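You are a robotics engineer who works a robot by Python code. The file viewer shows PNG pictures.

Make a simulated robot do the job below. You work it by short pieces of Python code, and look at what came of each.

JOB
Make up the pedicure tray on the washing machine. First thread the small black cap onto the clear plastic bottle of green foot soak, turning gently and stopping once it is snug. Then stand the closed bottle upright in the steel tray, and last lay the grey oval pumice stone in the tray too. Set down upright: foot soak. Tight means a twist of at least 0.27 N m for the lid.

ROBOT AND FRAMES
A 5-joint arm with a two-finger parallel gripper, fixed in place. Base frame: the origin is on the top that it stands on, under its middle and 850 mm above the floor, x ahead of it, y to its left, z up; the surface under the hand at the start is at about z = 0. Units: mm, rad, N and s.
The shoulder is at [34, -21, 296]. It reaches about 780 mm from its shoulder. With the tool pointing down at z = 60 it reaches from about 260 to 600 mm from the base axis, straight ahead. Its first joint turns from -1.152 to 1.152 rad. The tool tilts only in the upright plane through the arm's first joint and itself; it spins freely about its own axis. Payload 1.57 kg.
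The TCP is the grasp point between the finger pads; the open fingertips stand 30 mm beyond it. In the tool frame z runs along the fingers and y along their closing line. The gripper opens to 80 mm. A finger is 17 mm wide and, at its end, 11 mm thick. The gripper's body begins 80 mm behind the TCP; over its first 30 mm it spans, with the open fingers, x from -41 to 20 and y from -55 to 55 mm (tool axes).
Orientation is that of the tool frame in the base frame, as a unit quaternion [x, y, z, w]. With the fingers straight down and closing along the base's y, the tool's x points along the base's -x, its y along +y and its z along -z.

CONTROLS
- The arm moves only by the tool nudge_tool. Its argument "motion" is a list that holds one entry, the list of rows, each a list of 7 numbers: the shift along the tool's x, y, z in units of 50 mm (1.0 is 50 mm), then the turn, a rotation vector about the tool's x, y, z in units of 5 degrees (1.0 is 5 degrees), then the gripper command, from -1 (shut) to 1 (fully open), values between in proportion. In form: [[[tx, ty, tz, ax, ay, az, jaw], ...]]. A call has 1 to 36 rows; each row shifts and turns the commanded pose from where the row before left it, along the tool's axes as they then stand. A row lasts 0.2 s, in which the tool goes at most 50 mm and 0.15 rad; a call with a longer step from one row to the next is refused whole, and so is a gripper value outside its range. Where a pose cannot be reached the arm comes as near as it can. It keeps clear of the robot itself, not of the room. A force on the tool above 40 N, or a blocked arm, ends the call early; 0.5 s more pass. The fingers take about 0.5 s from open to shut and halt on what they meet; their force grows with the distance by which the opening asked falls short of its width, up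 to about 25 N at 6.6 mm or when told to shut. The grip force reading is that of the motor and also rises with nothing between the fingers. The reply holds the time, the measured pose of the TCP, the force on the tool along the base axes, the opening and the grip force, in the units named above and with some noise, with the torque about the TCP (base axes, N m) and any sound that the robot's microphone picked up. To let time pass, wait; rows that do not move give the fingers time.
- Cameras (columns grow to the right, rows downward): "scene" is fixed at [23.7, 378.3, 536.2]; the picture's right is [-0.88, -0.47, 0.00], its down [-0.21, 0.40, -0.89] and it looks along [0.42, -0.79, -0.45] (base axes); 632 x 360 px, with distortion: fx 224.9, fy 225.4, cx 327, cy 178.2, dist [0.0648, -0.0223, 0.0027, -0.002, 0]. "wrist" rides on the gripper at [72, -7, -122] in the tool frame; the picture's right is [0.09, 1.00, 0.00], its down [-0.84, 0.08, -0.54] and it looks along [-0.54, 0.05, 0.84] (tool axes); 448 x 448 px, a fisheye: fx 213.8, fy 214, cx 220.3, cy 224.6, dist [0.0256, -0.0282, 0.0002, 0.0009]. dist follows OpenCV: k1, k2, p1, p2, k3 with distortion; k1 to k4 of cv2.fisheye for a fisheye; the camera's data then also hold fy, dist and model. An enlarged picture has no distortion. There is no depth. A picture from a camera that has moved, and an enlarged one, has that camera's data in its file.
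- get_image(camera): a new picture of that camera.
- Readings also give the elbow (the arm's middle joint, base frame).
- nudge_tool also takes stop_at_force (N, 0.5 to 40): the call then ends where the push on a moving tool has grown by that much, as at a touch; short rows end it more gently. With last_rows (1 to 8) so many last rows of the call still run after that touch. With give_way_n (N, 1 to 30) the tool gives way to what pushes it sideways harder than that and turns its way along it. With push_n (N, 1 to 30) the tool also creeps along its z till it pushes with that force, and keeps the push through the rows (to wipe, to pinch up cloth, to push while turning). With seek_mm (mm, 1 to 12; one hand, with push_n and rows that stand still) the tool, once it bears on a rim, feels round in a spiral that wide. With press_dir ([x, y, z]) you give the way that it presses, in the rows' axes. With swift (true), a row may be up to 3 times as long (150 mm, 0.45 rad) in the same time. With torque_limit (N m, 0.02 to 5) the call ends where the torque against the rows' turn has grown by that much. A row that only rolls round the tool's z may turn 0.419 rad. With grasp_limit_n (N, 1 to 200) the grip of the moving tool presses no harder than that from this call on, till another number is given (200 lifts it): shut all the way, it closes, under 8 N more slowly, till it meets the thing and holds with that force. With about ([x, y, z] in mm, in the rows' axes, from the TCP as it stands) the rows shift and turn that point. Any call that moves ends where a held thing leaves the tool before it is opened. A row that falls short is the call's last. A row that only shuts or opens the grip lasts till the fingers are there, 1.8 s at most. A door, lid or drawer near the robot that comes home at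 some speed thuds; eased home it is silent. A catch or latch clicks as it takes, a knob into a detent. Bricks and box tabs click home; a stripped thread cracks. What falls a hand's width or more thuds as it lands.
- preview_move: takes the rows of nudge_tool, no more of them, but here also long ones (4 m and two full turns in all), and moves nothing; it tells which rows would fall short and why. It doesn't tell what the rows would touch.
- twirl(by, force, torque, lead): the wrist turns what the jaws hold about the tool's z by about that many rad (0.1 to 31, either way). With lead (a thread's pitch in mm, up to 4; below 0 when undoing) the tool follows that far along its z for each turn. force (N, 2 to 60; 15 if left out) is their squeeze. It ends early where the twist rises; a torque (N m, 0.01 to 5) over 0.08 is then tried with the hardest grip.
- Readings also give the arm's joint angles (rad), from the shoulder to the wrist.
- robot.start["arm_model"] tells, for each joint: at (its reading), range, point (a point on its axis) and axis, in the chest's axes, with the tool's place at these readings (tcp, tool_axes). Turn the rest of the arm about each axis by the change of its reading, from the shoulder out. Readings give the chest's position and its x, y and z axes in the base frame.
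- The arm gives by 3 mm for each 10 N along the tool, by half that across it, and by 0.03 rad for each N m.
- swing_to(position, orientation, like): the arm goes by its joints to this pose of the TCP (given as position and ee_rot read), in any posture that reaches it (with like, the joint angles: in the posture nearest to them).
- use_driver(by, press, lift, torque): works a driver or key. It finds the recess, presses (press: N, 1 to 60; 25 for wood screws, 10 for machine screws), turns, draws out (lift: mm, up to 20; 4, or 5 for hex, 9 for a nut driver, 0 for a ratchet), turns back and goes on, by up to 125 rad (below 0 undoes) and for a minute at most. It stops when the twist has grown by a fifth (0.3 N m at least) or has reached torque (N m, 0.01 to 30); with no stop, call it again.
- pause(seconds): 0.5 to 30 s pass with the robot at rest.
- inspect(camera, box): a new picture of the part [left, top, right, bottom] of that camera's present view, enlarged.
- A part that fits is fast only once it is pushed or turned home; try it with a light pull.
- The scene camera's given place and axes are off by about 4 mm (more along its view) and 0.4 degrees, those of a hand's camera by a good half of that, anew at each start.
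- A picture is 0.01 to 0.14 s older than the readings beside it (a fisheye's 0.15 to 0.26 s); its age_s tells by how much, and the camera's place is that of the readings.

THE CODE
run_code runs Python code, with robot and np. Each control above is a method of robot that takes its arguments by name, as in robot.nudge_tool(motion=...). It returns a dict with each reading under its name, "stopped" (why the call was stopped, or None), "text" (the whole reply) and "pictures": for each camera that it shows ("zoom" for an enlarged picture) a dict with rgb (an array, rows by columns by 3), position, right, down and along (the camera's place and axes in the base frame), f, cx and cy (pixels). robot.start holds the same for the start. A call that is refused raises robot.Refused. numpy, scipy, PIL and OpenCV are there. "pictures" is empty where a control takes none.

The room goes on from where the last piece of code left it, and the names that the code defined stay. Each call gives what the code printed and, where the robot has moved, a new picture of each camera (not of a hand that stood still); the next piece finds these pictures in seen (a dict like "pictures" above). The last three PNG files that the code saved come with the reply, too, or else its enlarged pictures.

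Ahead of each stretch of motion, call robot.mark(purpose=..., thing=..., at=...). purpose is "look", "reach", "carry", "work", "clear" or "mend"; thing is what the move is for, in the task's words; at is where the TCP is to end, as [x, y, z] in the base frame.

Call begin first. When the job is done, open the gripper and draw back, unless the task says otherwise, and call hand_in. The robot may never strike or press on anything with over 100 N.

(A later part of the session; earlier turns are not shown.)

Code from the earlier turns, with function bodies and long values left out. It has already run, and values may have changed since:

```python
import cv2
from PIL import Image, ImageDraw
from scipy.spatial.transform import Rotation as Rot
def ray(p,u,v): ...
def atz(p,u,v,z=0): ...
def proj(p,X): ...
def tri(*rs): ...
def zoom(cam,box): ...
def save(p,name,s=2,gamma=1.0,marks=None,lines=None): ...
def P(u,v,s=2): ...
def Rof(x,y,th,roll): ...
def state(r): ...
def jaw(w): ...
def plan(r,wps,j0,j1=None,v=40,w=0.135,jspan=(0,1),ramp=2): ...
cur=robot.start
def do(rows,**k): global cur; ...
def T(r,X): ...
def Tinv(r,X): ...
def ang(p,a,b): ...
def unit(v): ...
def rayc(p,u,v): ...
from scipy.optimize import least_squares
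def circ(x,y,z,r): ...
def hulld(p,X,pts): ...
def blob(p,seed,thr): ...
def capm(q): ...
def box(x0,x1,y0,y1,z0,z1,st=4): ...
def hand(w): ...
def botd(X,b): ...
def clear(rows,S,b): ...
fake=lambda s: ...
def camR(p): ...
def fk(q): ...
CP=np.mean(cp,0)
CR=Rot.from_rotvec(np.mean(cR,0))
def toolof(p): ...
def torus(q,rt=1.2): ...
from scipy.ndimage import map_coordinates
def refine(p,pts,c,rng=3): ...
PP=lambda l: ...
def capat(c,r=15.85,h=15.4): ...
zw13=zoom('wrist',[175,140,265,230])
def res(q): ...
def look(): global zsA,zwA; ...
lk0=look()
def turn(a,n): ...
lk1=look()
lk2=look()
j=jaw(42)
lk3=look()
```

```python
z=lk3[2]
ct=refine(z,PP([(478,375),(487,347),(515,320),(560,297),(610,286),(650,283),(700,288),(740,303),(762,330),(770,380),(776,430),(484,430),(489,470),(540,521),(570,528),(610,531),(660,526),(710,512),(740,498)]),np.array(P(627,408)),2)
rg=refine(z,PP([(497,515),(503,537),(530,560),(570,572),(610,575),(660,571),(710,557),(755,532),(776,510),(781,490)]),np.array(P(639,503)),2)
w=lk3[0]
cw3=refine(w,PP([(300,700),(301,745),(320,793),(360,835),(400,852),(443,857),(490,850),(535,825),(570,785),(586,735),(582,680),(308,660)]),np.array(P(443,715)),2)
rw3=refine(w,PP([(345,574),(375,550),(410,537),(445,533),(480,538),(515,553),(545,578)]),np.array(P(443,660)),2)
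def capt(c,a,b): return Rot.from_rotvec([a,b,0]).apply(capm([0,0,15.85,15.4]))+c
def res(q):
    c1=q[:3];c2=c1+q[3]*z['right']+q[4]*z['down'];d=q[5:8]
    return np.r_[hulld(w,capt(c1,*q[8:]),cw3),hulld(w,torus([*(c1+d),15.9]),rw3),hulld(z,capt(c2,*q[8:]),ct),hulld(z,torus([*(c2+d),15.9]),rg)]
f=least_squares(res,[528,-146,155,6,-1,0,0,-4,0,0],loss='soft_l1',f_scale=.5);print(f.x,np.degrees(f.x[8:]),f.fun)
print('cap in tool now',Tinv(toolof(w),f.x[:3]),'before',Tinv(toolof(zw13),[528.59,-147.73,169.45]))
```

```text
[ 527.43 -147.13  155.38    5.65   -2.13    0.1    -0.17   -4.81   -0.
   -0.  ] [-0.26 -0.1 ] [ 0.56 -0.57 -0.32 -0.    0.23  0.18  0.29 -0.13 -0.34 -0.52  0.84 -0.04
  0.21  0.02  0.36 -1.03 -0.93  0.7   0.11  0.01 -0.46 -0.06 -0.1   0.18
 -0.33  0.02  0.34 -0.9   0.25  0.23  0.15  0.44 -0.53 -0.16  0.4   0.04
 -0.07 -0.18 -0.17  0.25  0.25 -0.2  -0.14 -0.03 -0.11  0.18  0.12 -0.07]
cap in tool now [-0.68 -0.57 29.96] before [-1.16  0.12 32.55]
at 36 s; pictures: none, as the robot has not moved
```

```python
robot.mark(purpose='work',thing='small black cap',at=[528,-147,185])
do([[0,-0.6/50,-0.5/50,0,0,0,jaw(36)],[0,0,0,0,0,0,-1]],grasp_limit_n=200)
wA=zoom('wrist',[165,110,275,230])
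do([[0,0,0,0,0,0,-1]]*6,push_n=29)
lk4=look()
```

```text
clock: 36.6
position: [526.9, -148.5, 186.1]
ee_rot: [0.508, 0.861, 0.0, -0.001]
force: [0.4, -0.2, 0.3]
ft_torque: [0.0, 0.01, -0.01]
gripper_width: 30.7
grasp_force: 25.3
joint angles: [0.272, 0.843, 0.0, 0.965, 0.0, 1.333, 0.792]
elbow: [237.5, -66.0, 448.5]
joints allow a turn about the tool's z of: [2.094, -3.665]
chest position: [-0.2, -0.4, 296.5]
chest axes: [[1.0, 0.0, 0.0], [0.0, 1.0, 0.0], [0.0, 0.0, 1.0]]
state [ 526.9  -148.5   186.1    -0.      0.79]
clock: 38.0
position: [529.5, -148.6, 187.1]
ee_rot: [0.509, 0.861, 0.001, 0.003]
force: [-4.5, 0.8, 30.0]
mean force: [-3.27, 0.96, 21.27]
ft_torque: [0.03, 0.25, 0.0]
gripper_width: 30.7
grasp_force: 24.6
joint angles: [0.274, 0.843, 0.0, 0.969, 0.0, 1.325, 0.792]
elbow: [238.0, -68.9, 448.5]
joints allow a turn about the tool's z of: [2.094, -3.665]
chest position: [-0.3, -0.4, 296.5]
chest axes: [[1.0, 0.0, 0.0004], [0.0, 1.0, -0.0001], [-0.0004, 0.0001, 1.0]]
state [ 529.5  -148.6   187.1     0.01    0.79]
tool by cam [ 527.47 -146.12  186.36    0.01    0.8 ]
at 38 s; pictures: scene, wrist, a.png, b.png, c.png
```

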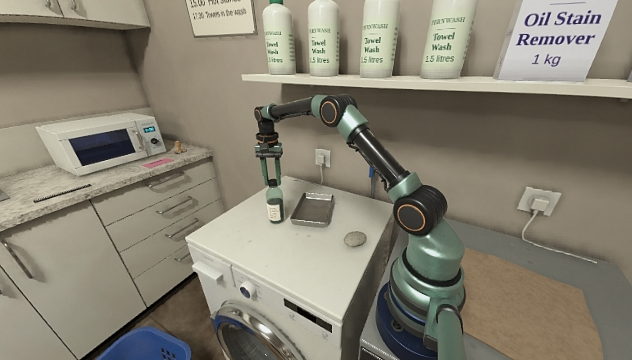

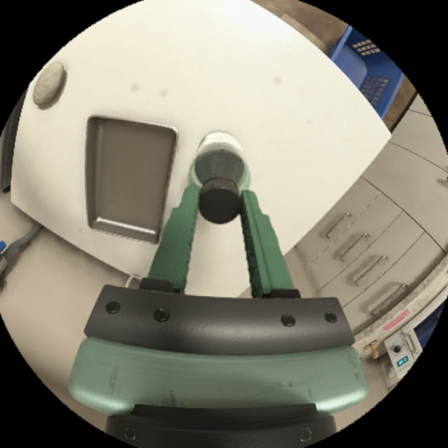

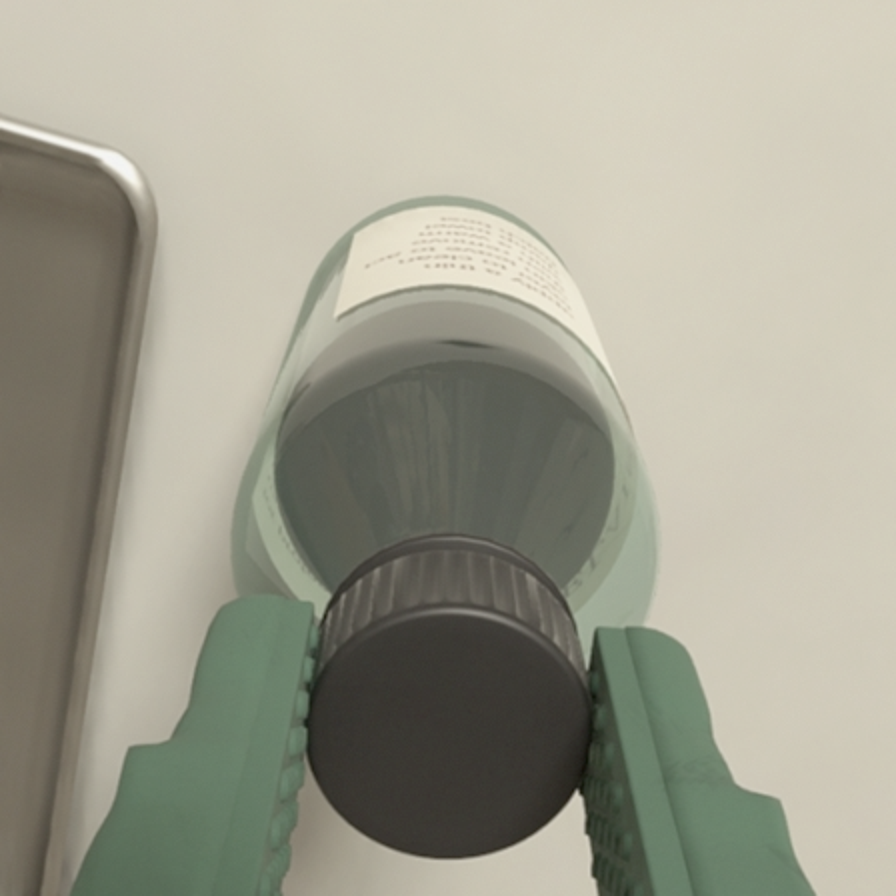

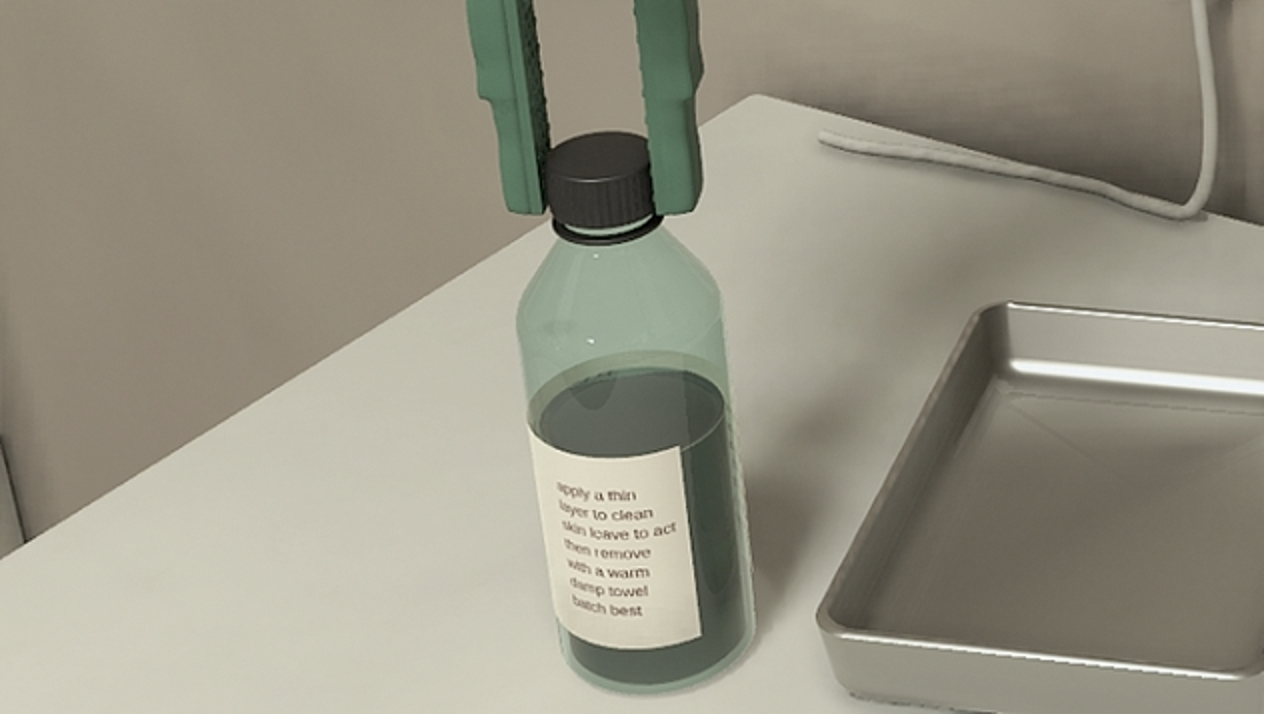

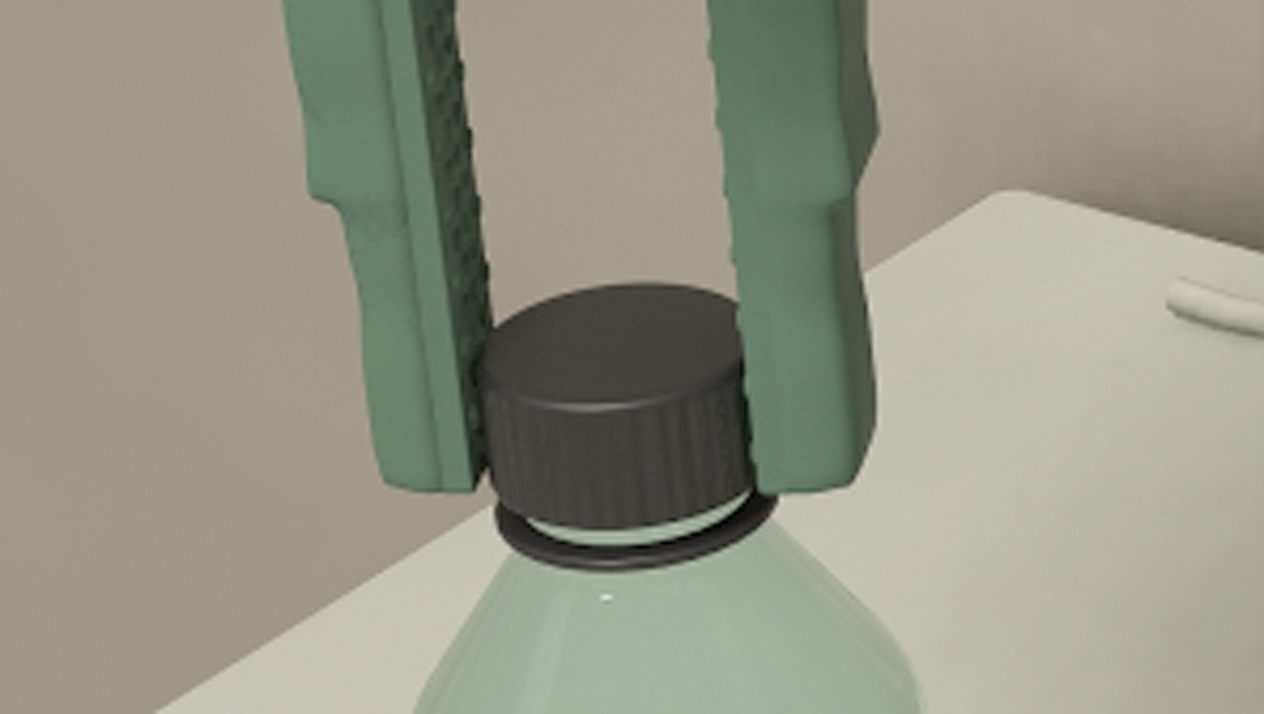

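```python
do(turn(0.7,14),push_n=30,torque_limit=0.33)
lk5=look()
```

```text
clock: 42.4
position: [531.4, -148.8, 184.3]
ee_rot: [0.77, 0.638, 0.005, 0.007]
force: [-0.1, -0.8, 29.8]
ft_torque: [-0.07, 0.18, 0.24]
gripper_width: 30.8
grasp_force: 25.2
joint angles: [0.274, 0.843, 0.0, 0.974, 0.0, 1.309, 1.485]
elbow: [238.0, -68.9, 448.5]
joints allow a turn about the tool's z of: [1.396, -4.363]
chest position: [-0.3, -0.4, 296.5]
chest axes: [[1.0, 0.0, 0.0004], [0.0, 1.0, -0.0001], [-0.0004, 0.0001, 1.0]]
state [ 531.4  -148.8   184.3     0.02    1.48]
tool by cam [ 529.87 -146.64  183.57    0.02    1.49]
at 42 s; pictures: scene, wrist, a.png, b.png, c.png
```

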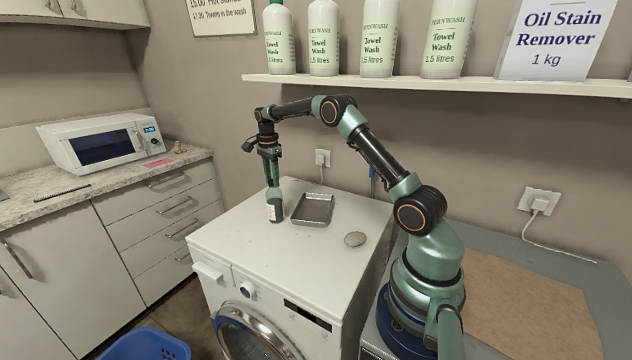

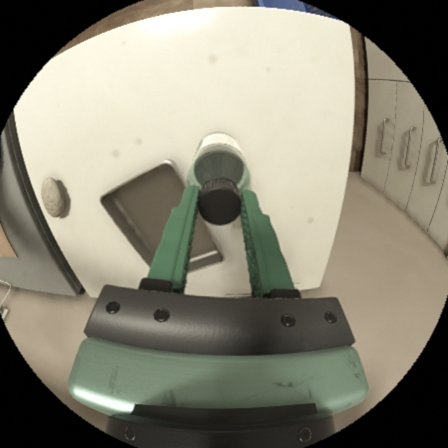

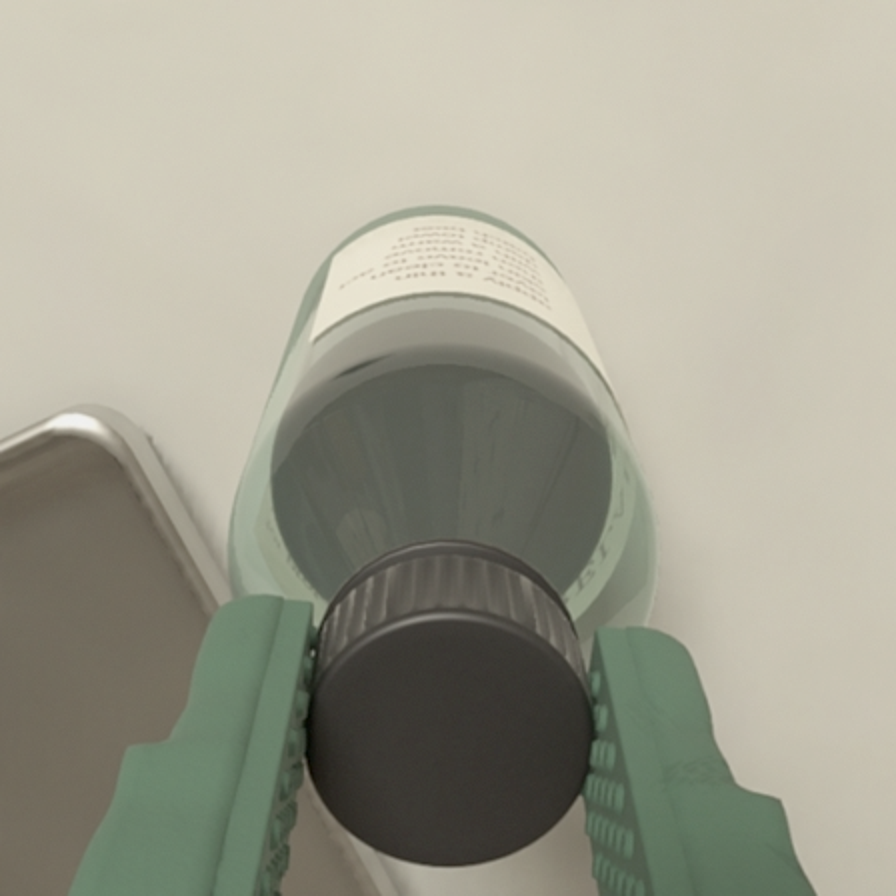

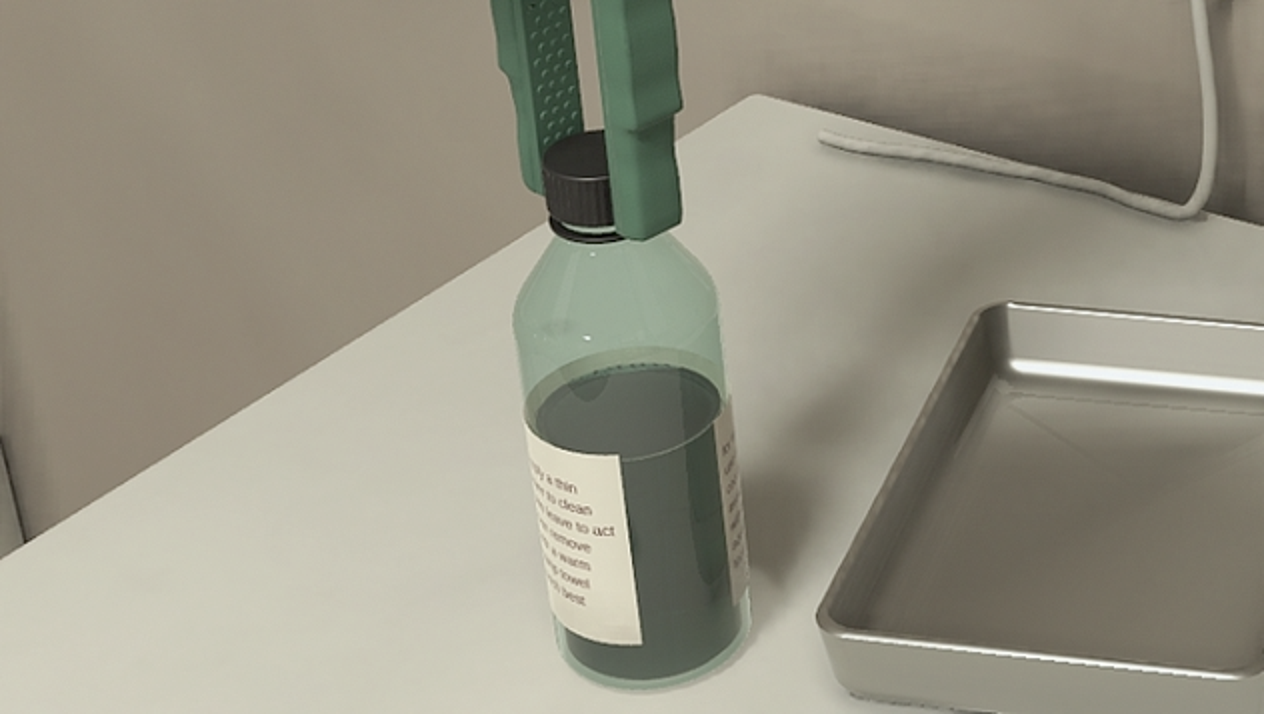

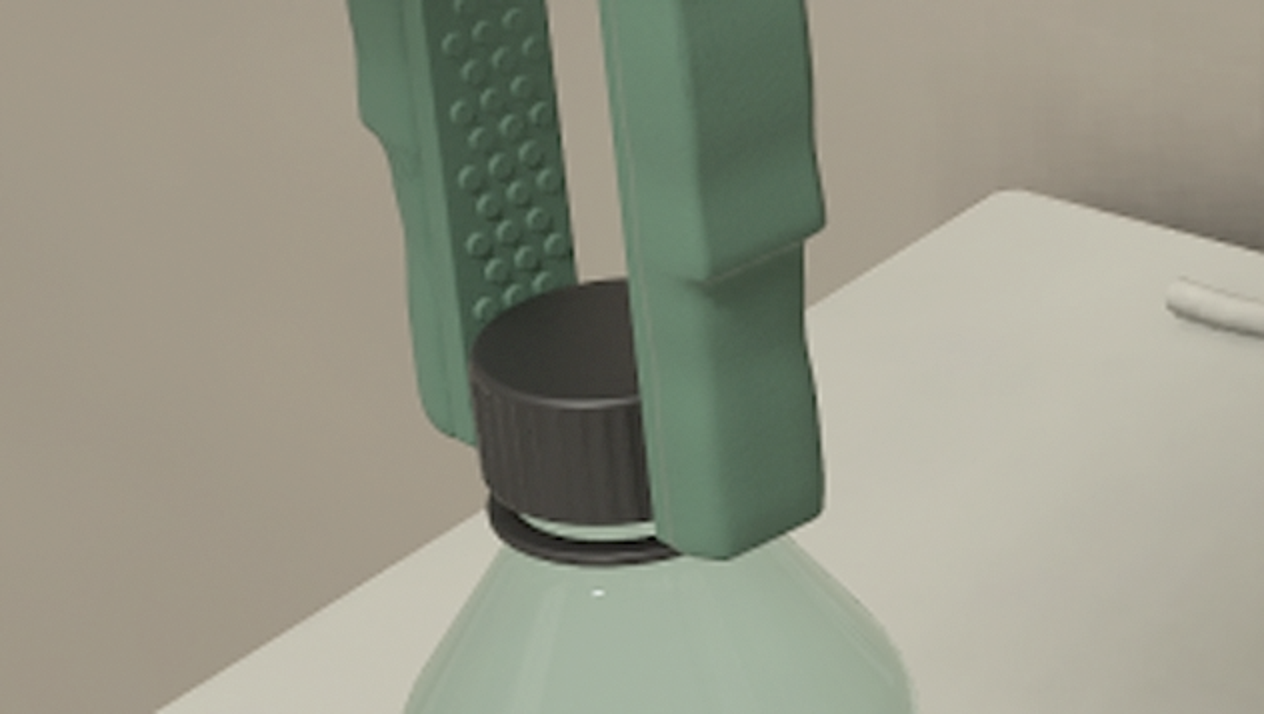

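```python
def toolcam(p):
    q=dict(p);M=CR.as_matrix();q.update(position=CP,right=M[:,0],down=M[:,1],along=M[:,2]);return q
def capfit(p,c0):
    q=toolcam(p);c=np.array(P(*c0[:2]));an=np.radians(np.linspace(25,155,30))
    pts=refine(p,c+np.stack([np.cos(an)*c0[2]/2,np.sin(an)*c0[3]/2],1),c,5)
    m=lambda v:np.r_[circ(v[0],v[1],v[2],15.05),circ(v[0],v[1],v[2]+.8,15.85)]
    f=least_squares(lambda v:np.r_[hulld(q,m(v),pts),(v[0]+0.9)*3],[-1,0,16],loss='soft_l1',f_scale=.3);return f.x
def unwrap(p,c,r,z0,z1,a=60,n=481,m=30):
    q=toolcam(p);an=np.radians(np.linspace(-a,a,n));zz=np.linspace(z0,z1,m)
    X=np.array([[c[0]+r*np.cos(t),c[1]+r*np.sin(t),z] for z in zz for t in an]);uv=proj(q,X)
    return map_coordinates(p['rgb'].astype(float).mean(2),[uv[:,1],uv[:,0]],order=1).reshape(m,n)
ims=[];labs=[]
for nm,p,c0 in (('lk0',lk0[0],(449,724,139,126)),('lk1',lk1[0],(449,724,139,126)),('lk2',lk2[0],(449,724,139,126)),('lk3',lk3[0],(443,730,142,128)),('wA',wA,(449,731,141,127)),('lk4',lk4[0],(449,731,141,127)),('lk5',lk5[0],(449,738,143,128))):
    c=capfit(p,c0);print(nm,c)
    u=unwrap(p,c,15.7,c[2]+2,c[2]+14);ims.append((u-u.min())/(np.percentile(u,99)-u.min()))
    u=unwrap(p,c,29.7,c[2]+80,c[2]+150,m=70);labs.append((u-u.min())/(u.max()-u.min()))
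Image.fromarray((np.clip(np.vstack(ims),0,1)*255).astype(np.uint8)).resize((962,630)).save('a.png')
Image.fromarray((np.clip(np.vstack(labs[3:]),0,1)*255).astype(np.uint8)).resize((962,700)).save('b.png')
def az(p,uv,b,R=29.7):
    o,d=ray(p,*P(*uv));oc=o[:2]-b;A=d[:2]@d[:2];B=oc@d[:2];t=(-B-np.sqrt(B*B-A*(oc@oc-R*R)))/A;X=o+t*d;return np.degrees(np.arctan2(X[1]-b[1],X[0]-b[0])),X[2]
for p,uv,cc in ((lk4[1],(680,446),(631,410)),(lk5[1],(619,456),(628,407))):
    b=atz(p,*P(*cc),88)[:2];print(az(p,uv,b))
```

```text
lk0 [-1.02  0.06 16.94]
lk1 [-1.07  0.08 17.04]
lk2 [-1.05  0.08 16.9 ]
lk3 [-1.02 -0.52 15.12]
wA [-0.98  0.1  14.96]
lk4 [-0.96  0.08 14.87]
lk5 [-1.05  0.08 13.36]
(np.float64(158.16982211007195), np.float64(90.2342820015499))
(np.float64(125.37012246980086), np.float64(90.13883638943929))
at 42 s; pictures: a.png, b.png
```

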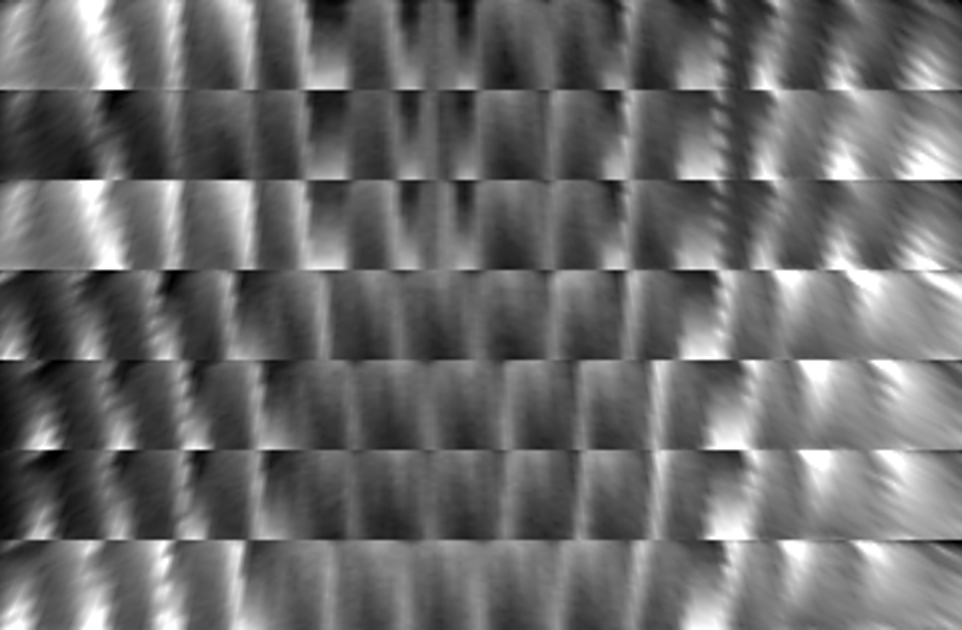

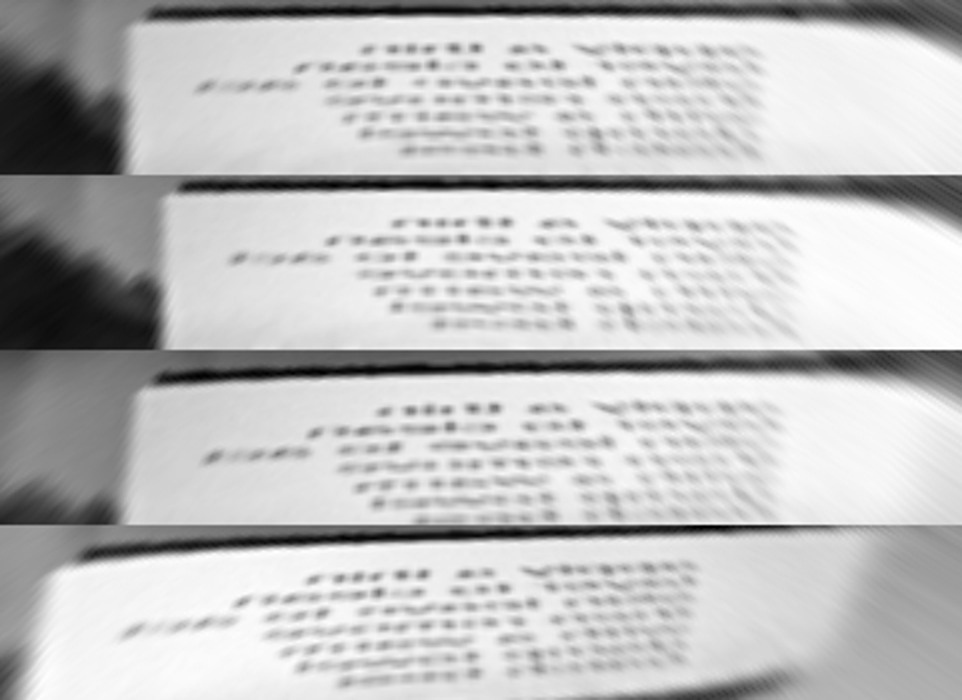

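```python
do([[0,0,1.6/50,0,0,0,-1],[0,0,1.4/50,0,0,0,-1],[0,0,0,0,0,0,-1]])
F=cur['force'][2];t0=cur['ft_torque'][2]
if cur['stopped'] is None and F>31:
    dz=float(np.clip((37.3-F)/2.2,-1,2))
    rows=turn(0.3,5);rows=[list(r) for r in rows]
    for r in rows:r[2]=0.15/50
    rows[0][2]=dz/50
    lim=float(max(0.05,0.34-t0));print('limit',lim,'dz',dz)
    do(rows,torque_limit=lim)
lk6=look()
```

```text
clock: 43.1
position: [531.2, -148.9, 184.1]
ee_rot: [0.772, 0.636, 0.006, 0.008]
force: [-1.3, -0.8, 32.1]
ft_torque: [-0.06, 0.15, 0.07]
gripper_width: 30.8
grasp_force: 25.1
joint angles: [0.274, 0.841, 0.0, 0.977, 0.0, 1.306, 1.489]
elbow: [238.0, -68.9, 448.5]
joints allow a turn about the tool's z of: [1.396, -4.363]
chest position: [-0.3, -0.4, 296.5]
chest axes: [[1.0, 0.0, 0.0004], [0.0, 1.0, -0.0001], [-0.0004, 0.0001, 1.0]]
state [ 531.2  -148.9   184.1     0.02    1.49]
limit 0.27 dz 2.0
clock: 45.1
position: [530.6, -149.1, 177.9]
ee_rot: [0.859, 0.513, 0.006, 0.007]
force: [0.9, -0.7, 29.2]
ft_torque: [0.09, 0.13, 0.09]
gripper_width: 30.6
grasp_force: 25.3
joint angles: [0.274, 0.85, 0.0, 0.979, 0.0, 1.297, 1.791]
elbow: [235.9, -65.8, 447.3]
joints allow a turn about the tool's z of: [1.222, -4.712]
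chest position: [-0.3, -0.4, 296.5]
chest axes: [[1.0, 0.0, 0.0004], [0.0, 1.0, -0.0001], [-0.0004, 0.0001, 1.0]]
state [ 530.6  -149.1   177.9     0.02    1.79]
tool by cam [ 530.77 -147.34  178.8     0.02    1.79]
at 45 s; pictures: scene, wrist, a.png, b.png, c.png
```

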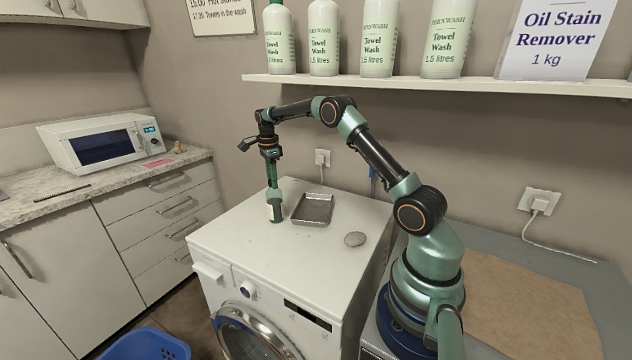

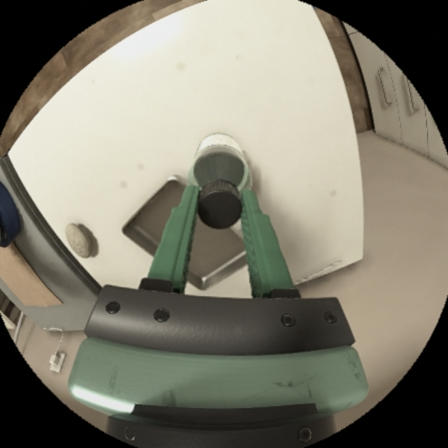

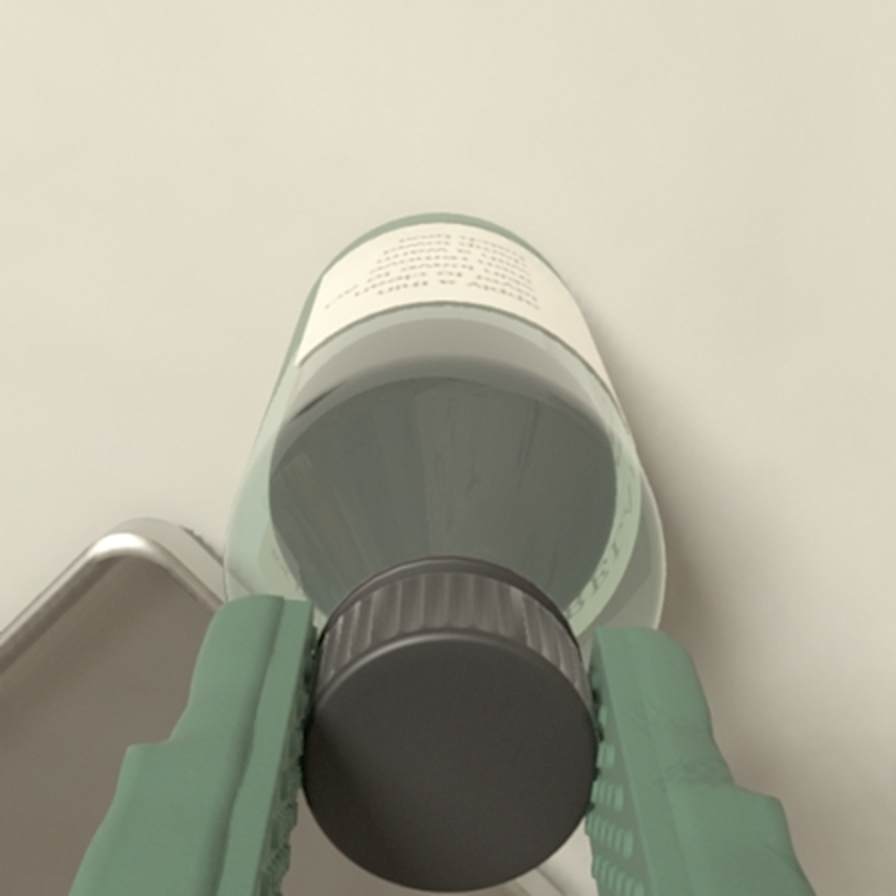

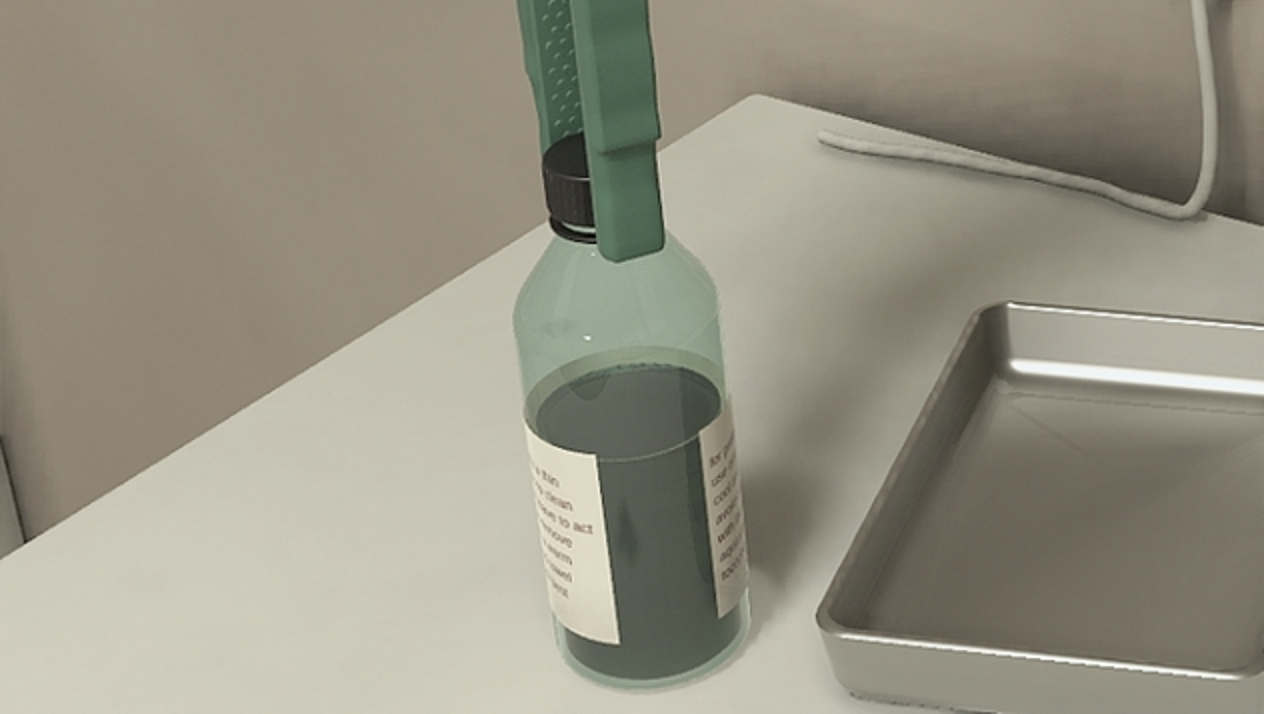

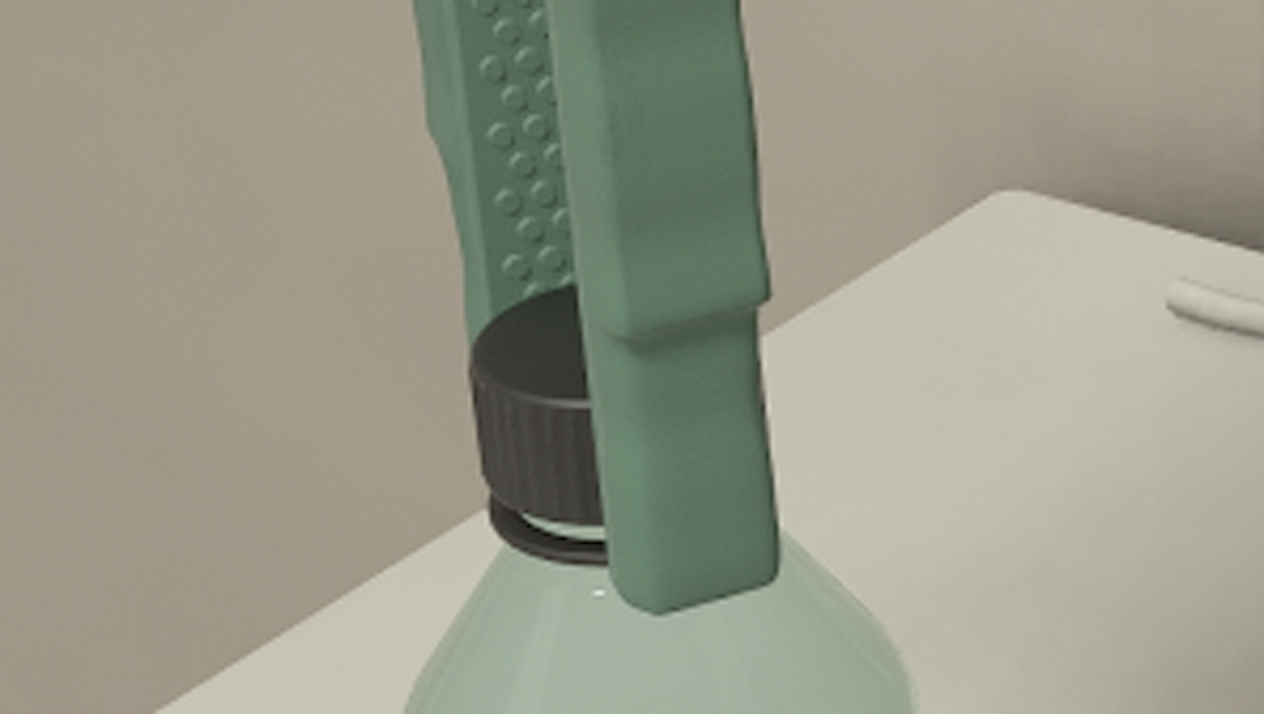

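```python
ims=[]
for nm,p,c0 in (('lk4',lk4[0],(449,731,141,127)),('lk5',lk5[0],(449,738,143,128)),('lk6',lk6[0],(449,760,147,131))):
    c=capfit(p,c0);print(nm,c)
    u=unwrap(p,c,15.7,c[2]+2,c[2]+14);ims.append((u-u.min())/(np.percentile(u,99)-u.min()))
    pr=u[8:22].mean(0);an=np.linspace(-60,60,481);pr=pr-cv2.GaussianBlur(pr[None],(0,0),25)[0];m=np.abs(an)<30
    print('rib phase deg',np.angle((pr[m]*np.exp(2j*np.pi*an[m]/9.47)).sum())/2/np.pi*9.47)
Image.fromarray((np.clip(np.vstack(ims),0,1)*255).astype(np.uint8)).resize((962,360)).save('a.png')
for p,uv,cc in ((lk4[1],(680,446),(631,410)),(lk5[1],(619,456),(628,407)),(lk6[1],(596,455),(628,407))):
    b=atz(p,*P(*cc),88)[:2];print(az(p,uv,b))
```

```text
lk4 [-0.96  0.08 14.87]
rib phase deg 2.8468512889910045
lk5 [-1.05  0.08 13.36]
rib phase deg -0.4916773022322119
lk6 [-1.45  0.13  8.72]
rib phase deg 3.068096687978394
(np.float64(158.16982211007195), np.float64(90.2342820015499))
(np.float64(125.37012246980086), np.float64(90.13883638943929))
(np.float64(112.70202014639153), np.float64(90.54641181343248))
at 45 s; pictures: a.png
```

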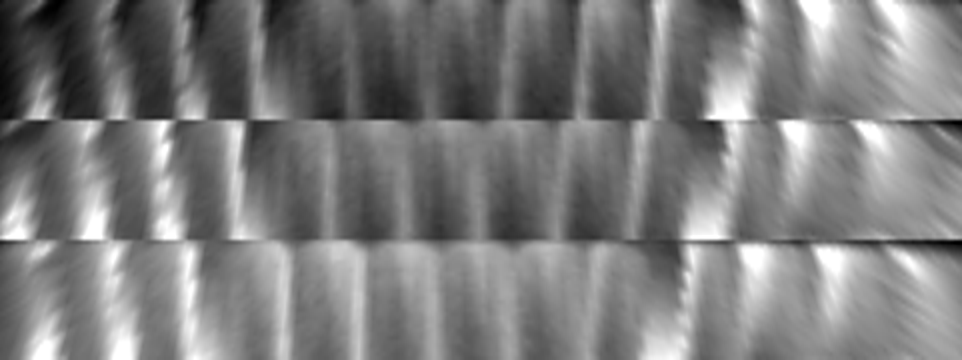

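```python
robot.mark(purpose='reach',thing='small black cap',at=[530.5,-148.7,201])
Rcur=Rot.from_quat(cur['ee_rot']);rad=unit(np.array([531,-149,0.]))
d=Rcur.inv().apply(rad*2.5)
do([[float(d[0]*k/50),float(d[1]*k/50),0,0,0,0,-1] for k in (.35,.3,.2,.15,0)],push_n=2)
if cur['force'][2]<8:
    j=jaw(40);D=np.radians(5)
    dz=205-cur['position'][2]+0.4*max(0,cur['force'][2])
    rows=[[0,0,0,0,0,0,j]]+[[0,0,float(-dz*k/50),0,0,-.14/D,j] for k in (.3,.45,.25)]
    rows+=[[0,0,0,0,0,-a/D,jj] for a,jj in ((.36,j),(.41,j),(.41,jaw(22)),(.33,jaw(22)))]+[[0,0,0,0,0,0,jaw(22)]]
    do(rows)
lk7=look()
```

```text
clock: 46.2
position: [530.9, -149.3, 178.0]
ee_rot: [0.859, 0.512, 0.003, 0.004]
force: [0.8, -0.2, 2.2]
ft_torque: [-0.05, -0.21, 0.02]
gripper_width: 30.6
grasp_force: 25.0
joint angles: [0.274, 0.857, 0.0, 0.963, 0.0, 1.311, 1.794]
elbow: [242.8, -67.9, 446.7]
joints allow a turn about the tool's z of: [1.222, -4.712]
chest position: [-0.2, -0.4, 296.5]
chest axes: [[1.0, 0.0, 0.0], [0.0, 1.0, 0.0], [0.0, 0.0, 1.0]]
state [ 530.9  -149.3   178.      0.01    1.79]
clock: 48.5
position: [530.4, -148.2, 206.4]
ee_rot: [0.07, 0.998, -0.001, 0.001]
force: [-0.6, 0.4, 0.6]
ft_torque: [0.01, -0.02, -0.01]
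gripper_width: 21.7
grasp_force: 0.1
joint angles: [0.274, 0.843, 0.0, 0.901, 0.0, 1.398, -0.134]
elbow: [239.0, -65.9, 450.3]
joints allow a turn about the tool's z of: [3.142, -2.793]
chest position: [-0.2, -0.4, 296.5]
chest axes: [[1.0, 0.0, 0.0], [0.0, 1.0, 0.0], [0.0, 0.0, 1.0]]
state [ 530.4  -148.2   206.4     0.     -0.13]
tool by cam [ 529.09 -147.97  207.52   -0.     -0.13]
at 48 s; pictures: scene, wrist, a.png, b.png, c.png
```

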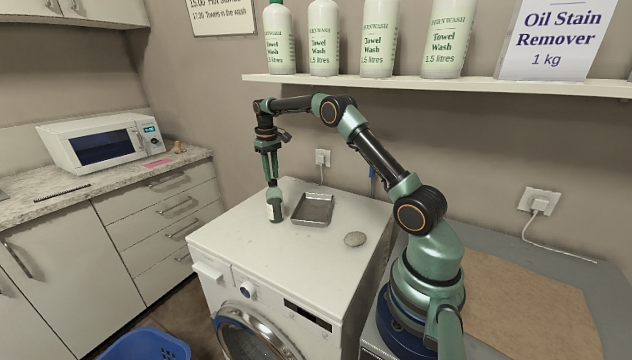

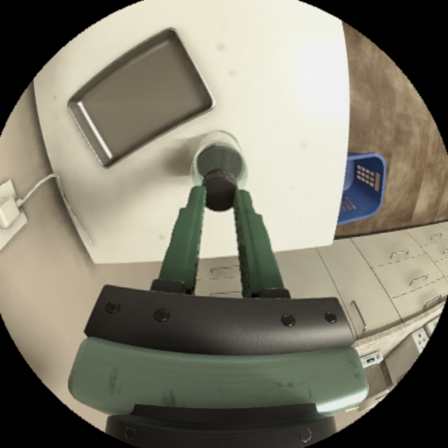

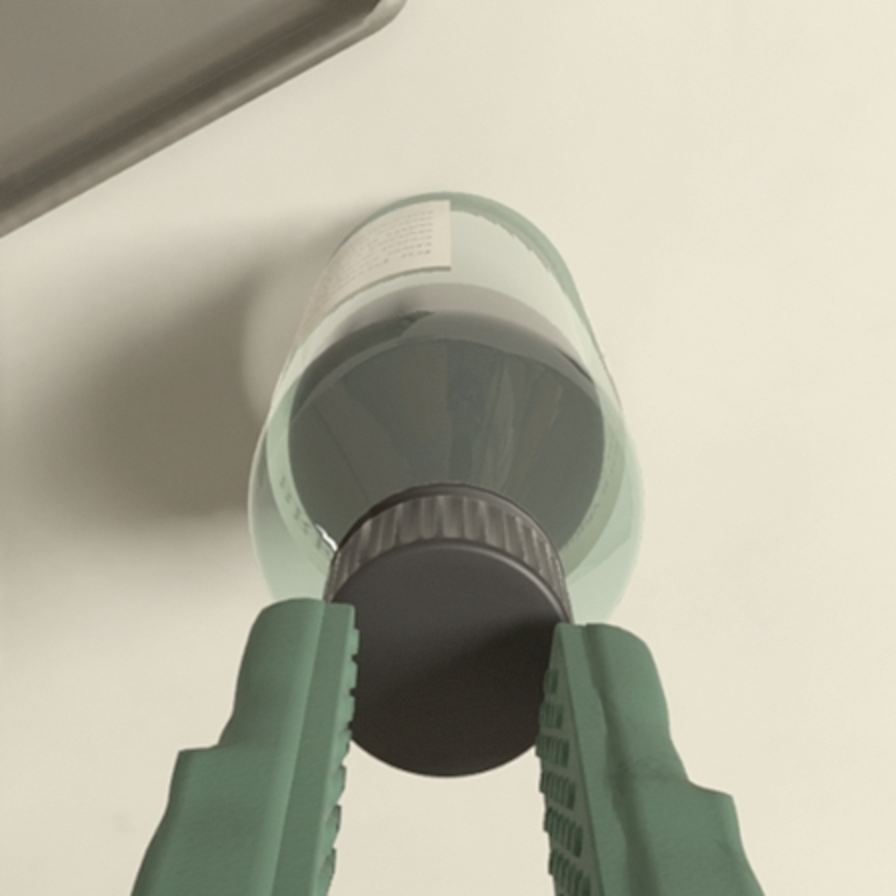

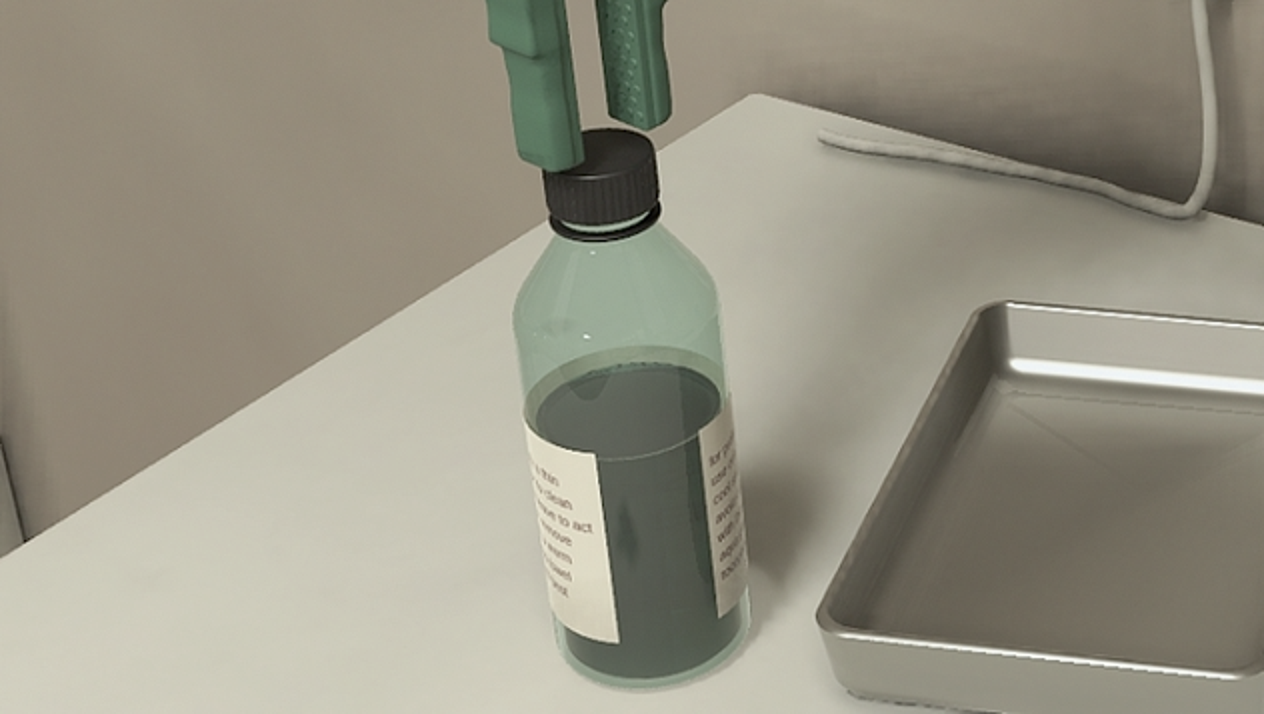

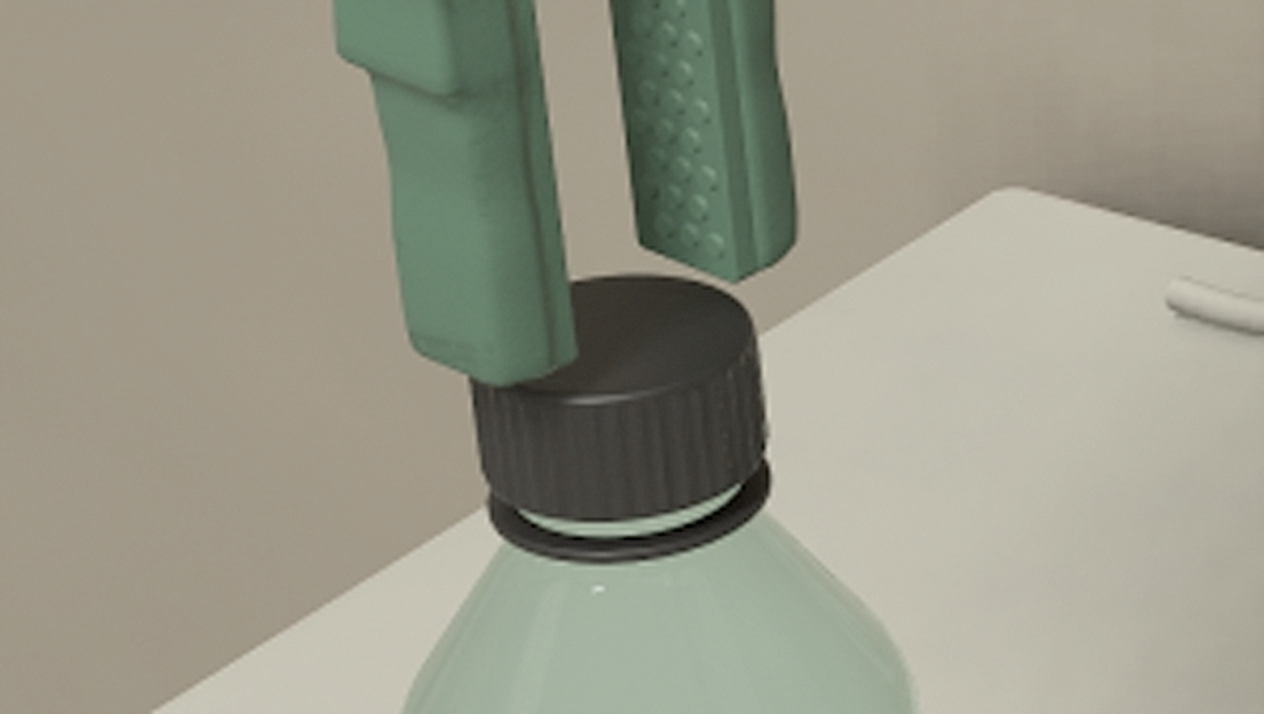

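```python
w=lk7[0];q=toolcam(w)
pts=refine(w,PP([(360,746),(385,764),(415,774),(446,777),(478,773),(505,762),(527,746),(326,595),(570,615)]),np.array(P(447,660)),2)
pr=refine(w,PP([(370,512),(400,491),(446,482),(490,491),(520,511)]),np.array(P(447,600)),2)
def res(v):
    return np.r_[hulld(q,np.r_[circ(v[0],v[1],v[2],15.05),circ(v[0],v[1],v[2]+.8,15.85),circ(v[0],v[1],v[2]+15.4,15.85)],pts),hulld(q,torus([v[0],v[1],v[2]+20.2,15.9]),pr),(v[2]-36.3)*2]
f=least_squares(res,[-1,0,36],loss='soft_l1',f_scale=.4);print(f.x,f.fun)
```

```text
[-2.1  -0.28 35.91] [-0.24 -0.08  0.07  0.2   0.28  0.26  0.25  0.89  1.85  0.34  0.34  0.65
 -0.45 -0.21 -0.77]
at 48 s; pictures: none, as the robot has not moved
```

```python
robot.mark(purpose='work',thing='small black cap',at=[531,-148.8,200.5])
j=jaw(22);D=np.radians(5)
do([[-.5/50,-.4/50,3.5/50,0,0,0,j],[0,0,2/50,0,0,0,j]])
Rcur=Rot.from_quat(cur['ee_rot']);tang=np.array([-rad[1],rad[0],0])
d=Rcur.inv().apply(-rad*2.6);a=Rcur.inv().apply(tang*0.018)
rows=[[float(d[0]*k/50),float(d[1]*k/50),0,*map(float,a*k/D),j] for k in (.35,.3,.2,.15,0,0,0)]
do(rows,push_n=30,about=[0,0,30])
lk8=look()
```

```text
clock: 49.0
position: [530.5, -148.2, 201.5]
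ee_rot: [0.069, 0.998, -0.001, 0.002]
force: [-0.2, 0.0, 2.7]
ft_torque: [-0.01, 0.04, 0.0]
gripper_width: 21.7
grasp_force: 0.1
joint angles: [0.274, 0.848, 0.0, 0.906, 0.0, 1.386, -0.136]
elbow: [237.8, -70.8, 446.8]
joints allow a turn about the tool's z of: [3.142, -2.793]
chest position: [-0.2, -0.4, 296.5]
chest axes: [[1.0, 0.0, 0.0], [0.0, 1.0, 0.0], [0.0, 0.0, 1.0]]
state [ 530.5  -148.2   201.5     0.     -0.13]
clock: 50.6
position: [530.6, -148.2, 201.0]
ee_rot: [0.069, 0.998, -0.001, 0.002]
force: [-0.3, -0.4, 29.6]
mean force: [-1.28, -0.32, 29.54]
ft_torque: [-0.03, 0.07, 0.0]
gripper_width: 21.7
grasp_force: 0.0
joint angles: [0.274, 0.85, 0.0, 0.904, 0.0, 1.386, -0.136]
elbow: [237.8, -70.8, 446.8]
joints allow a turn about the tool's z of: [3.142, -2.793]
chest position: [-0.3, -0.4, 296.5]
chest axes: [[1.0, 0.0, 0.0004], [0.0, 1.0, -0.0001], [-0.0004, 0.0001, 1.0]]
state [ 530.6  -148.2   201.      0.     -0.13]
tool by cam [ 530.77 -149.39  203.37    0.     -0.14]
at 51 s; pictures: scene, wrist, a.png, b.png, c.png
```

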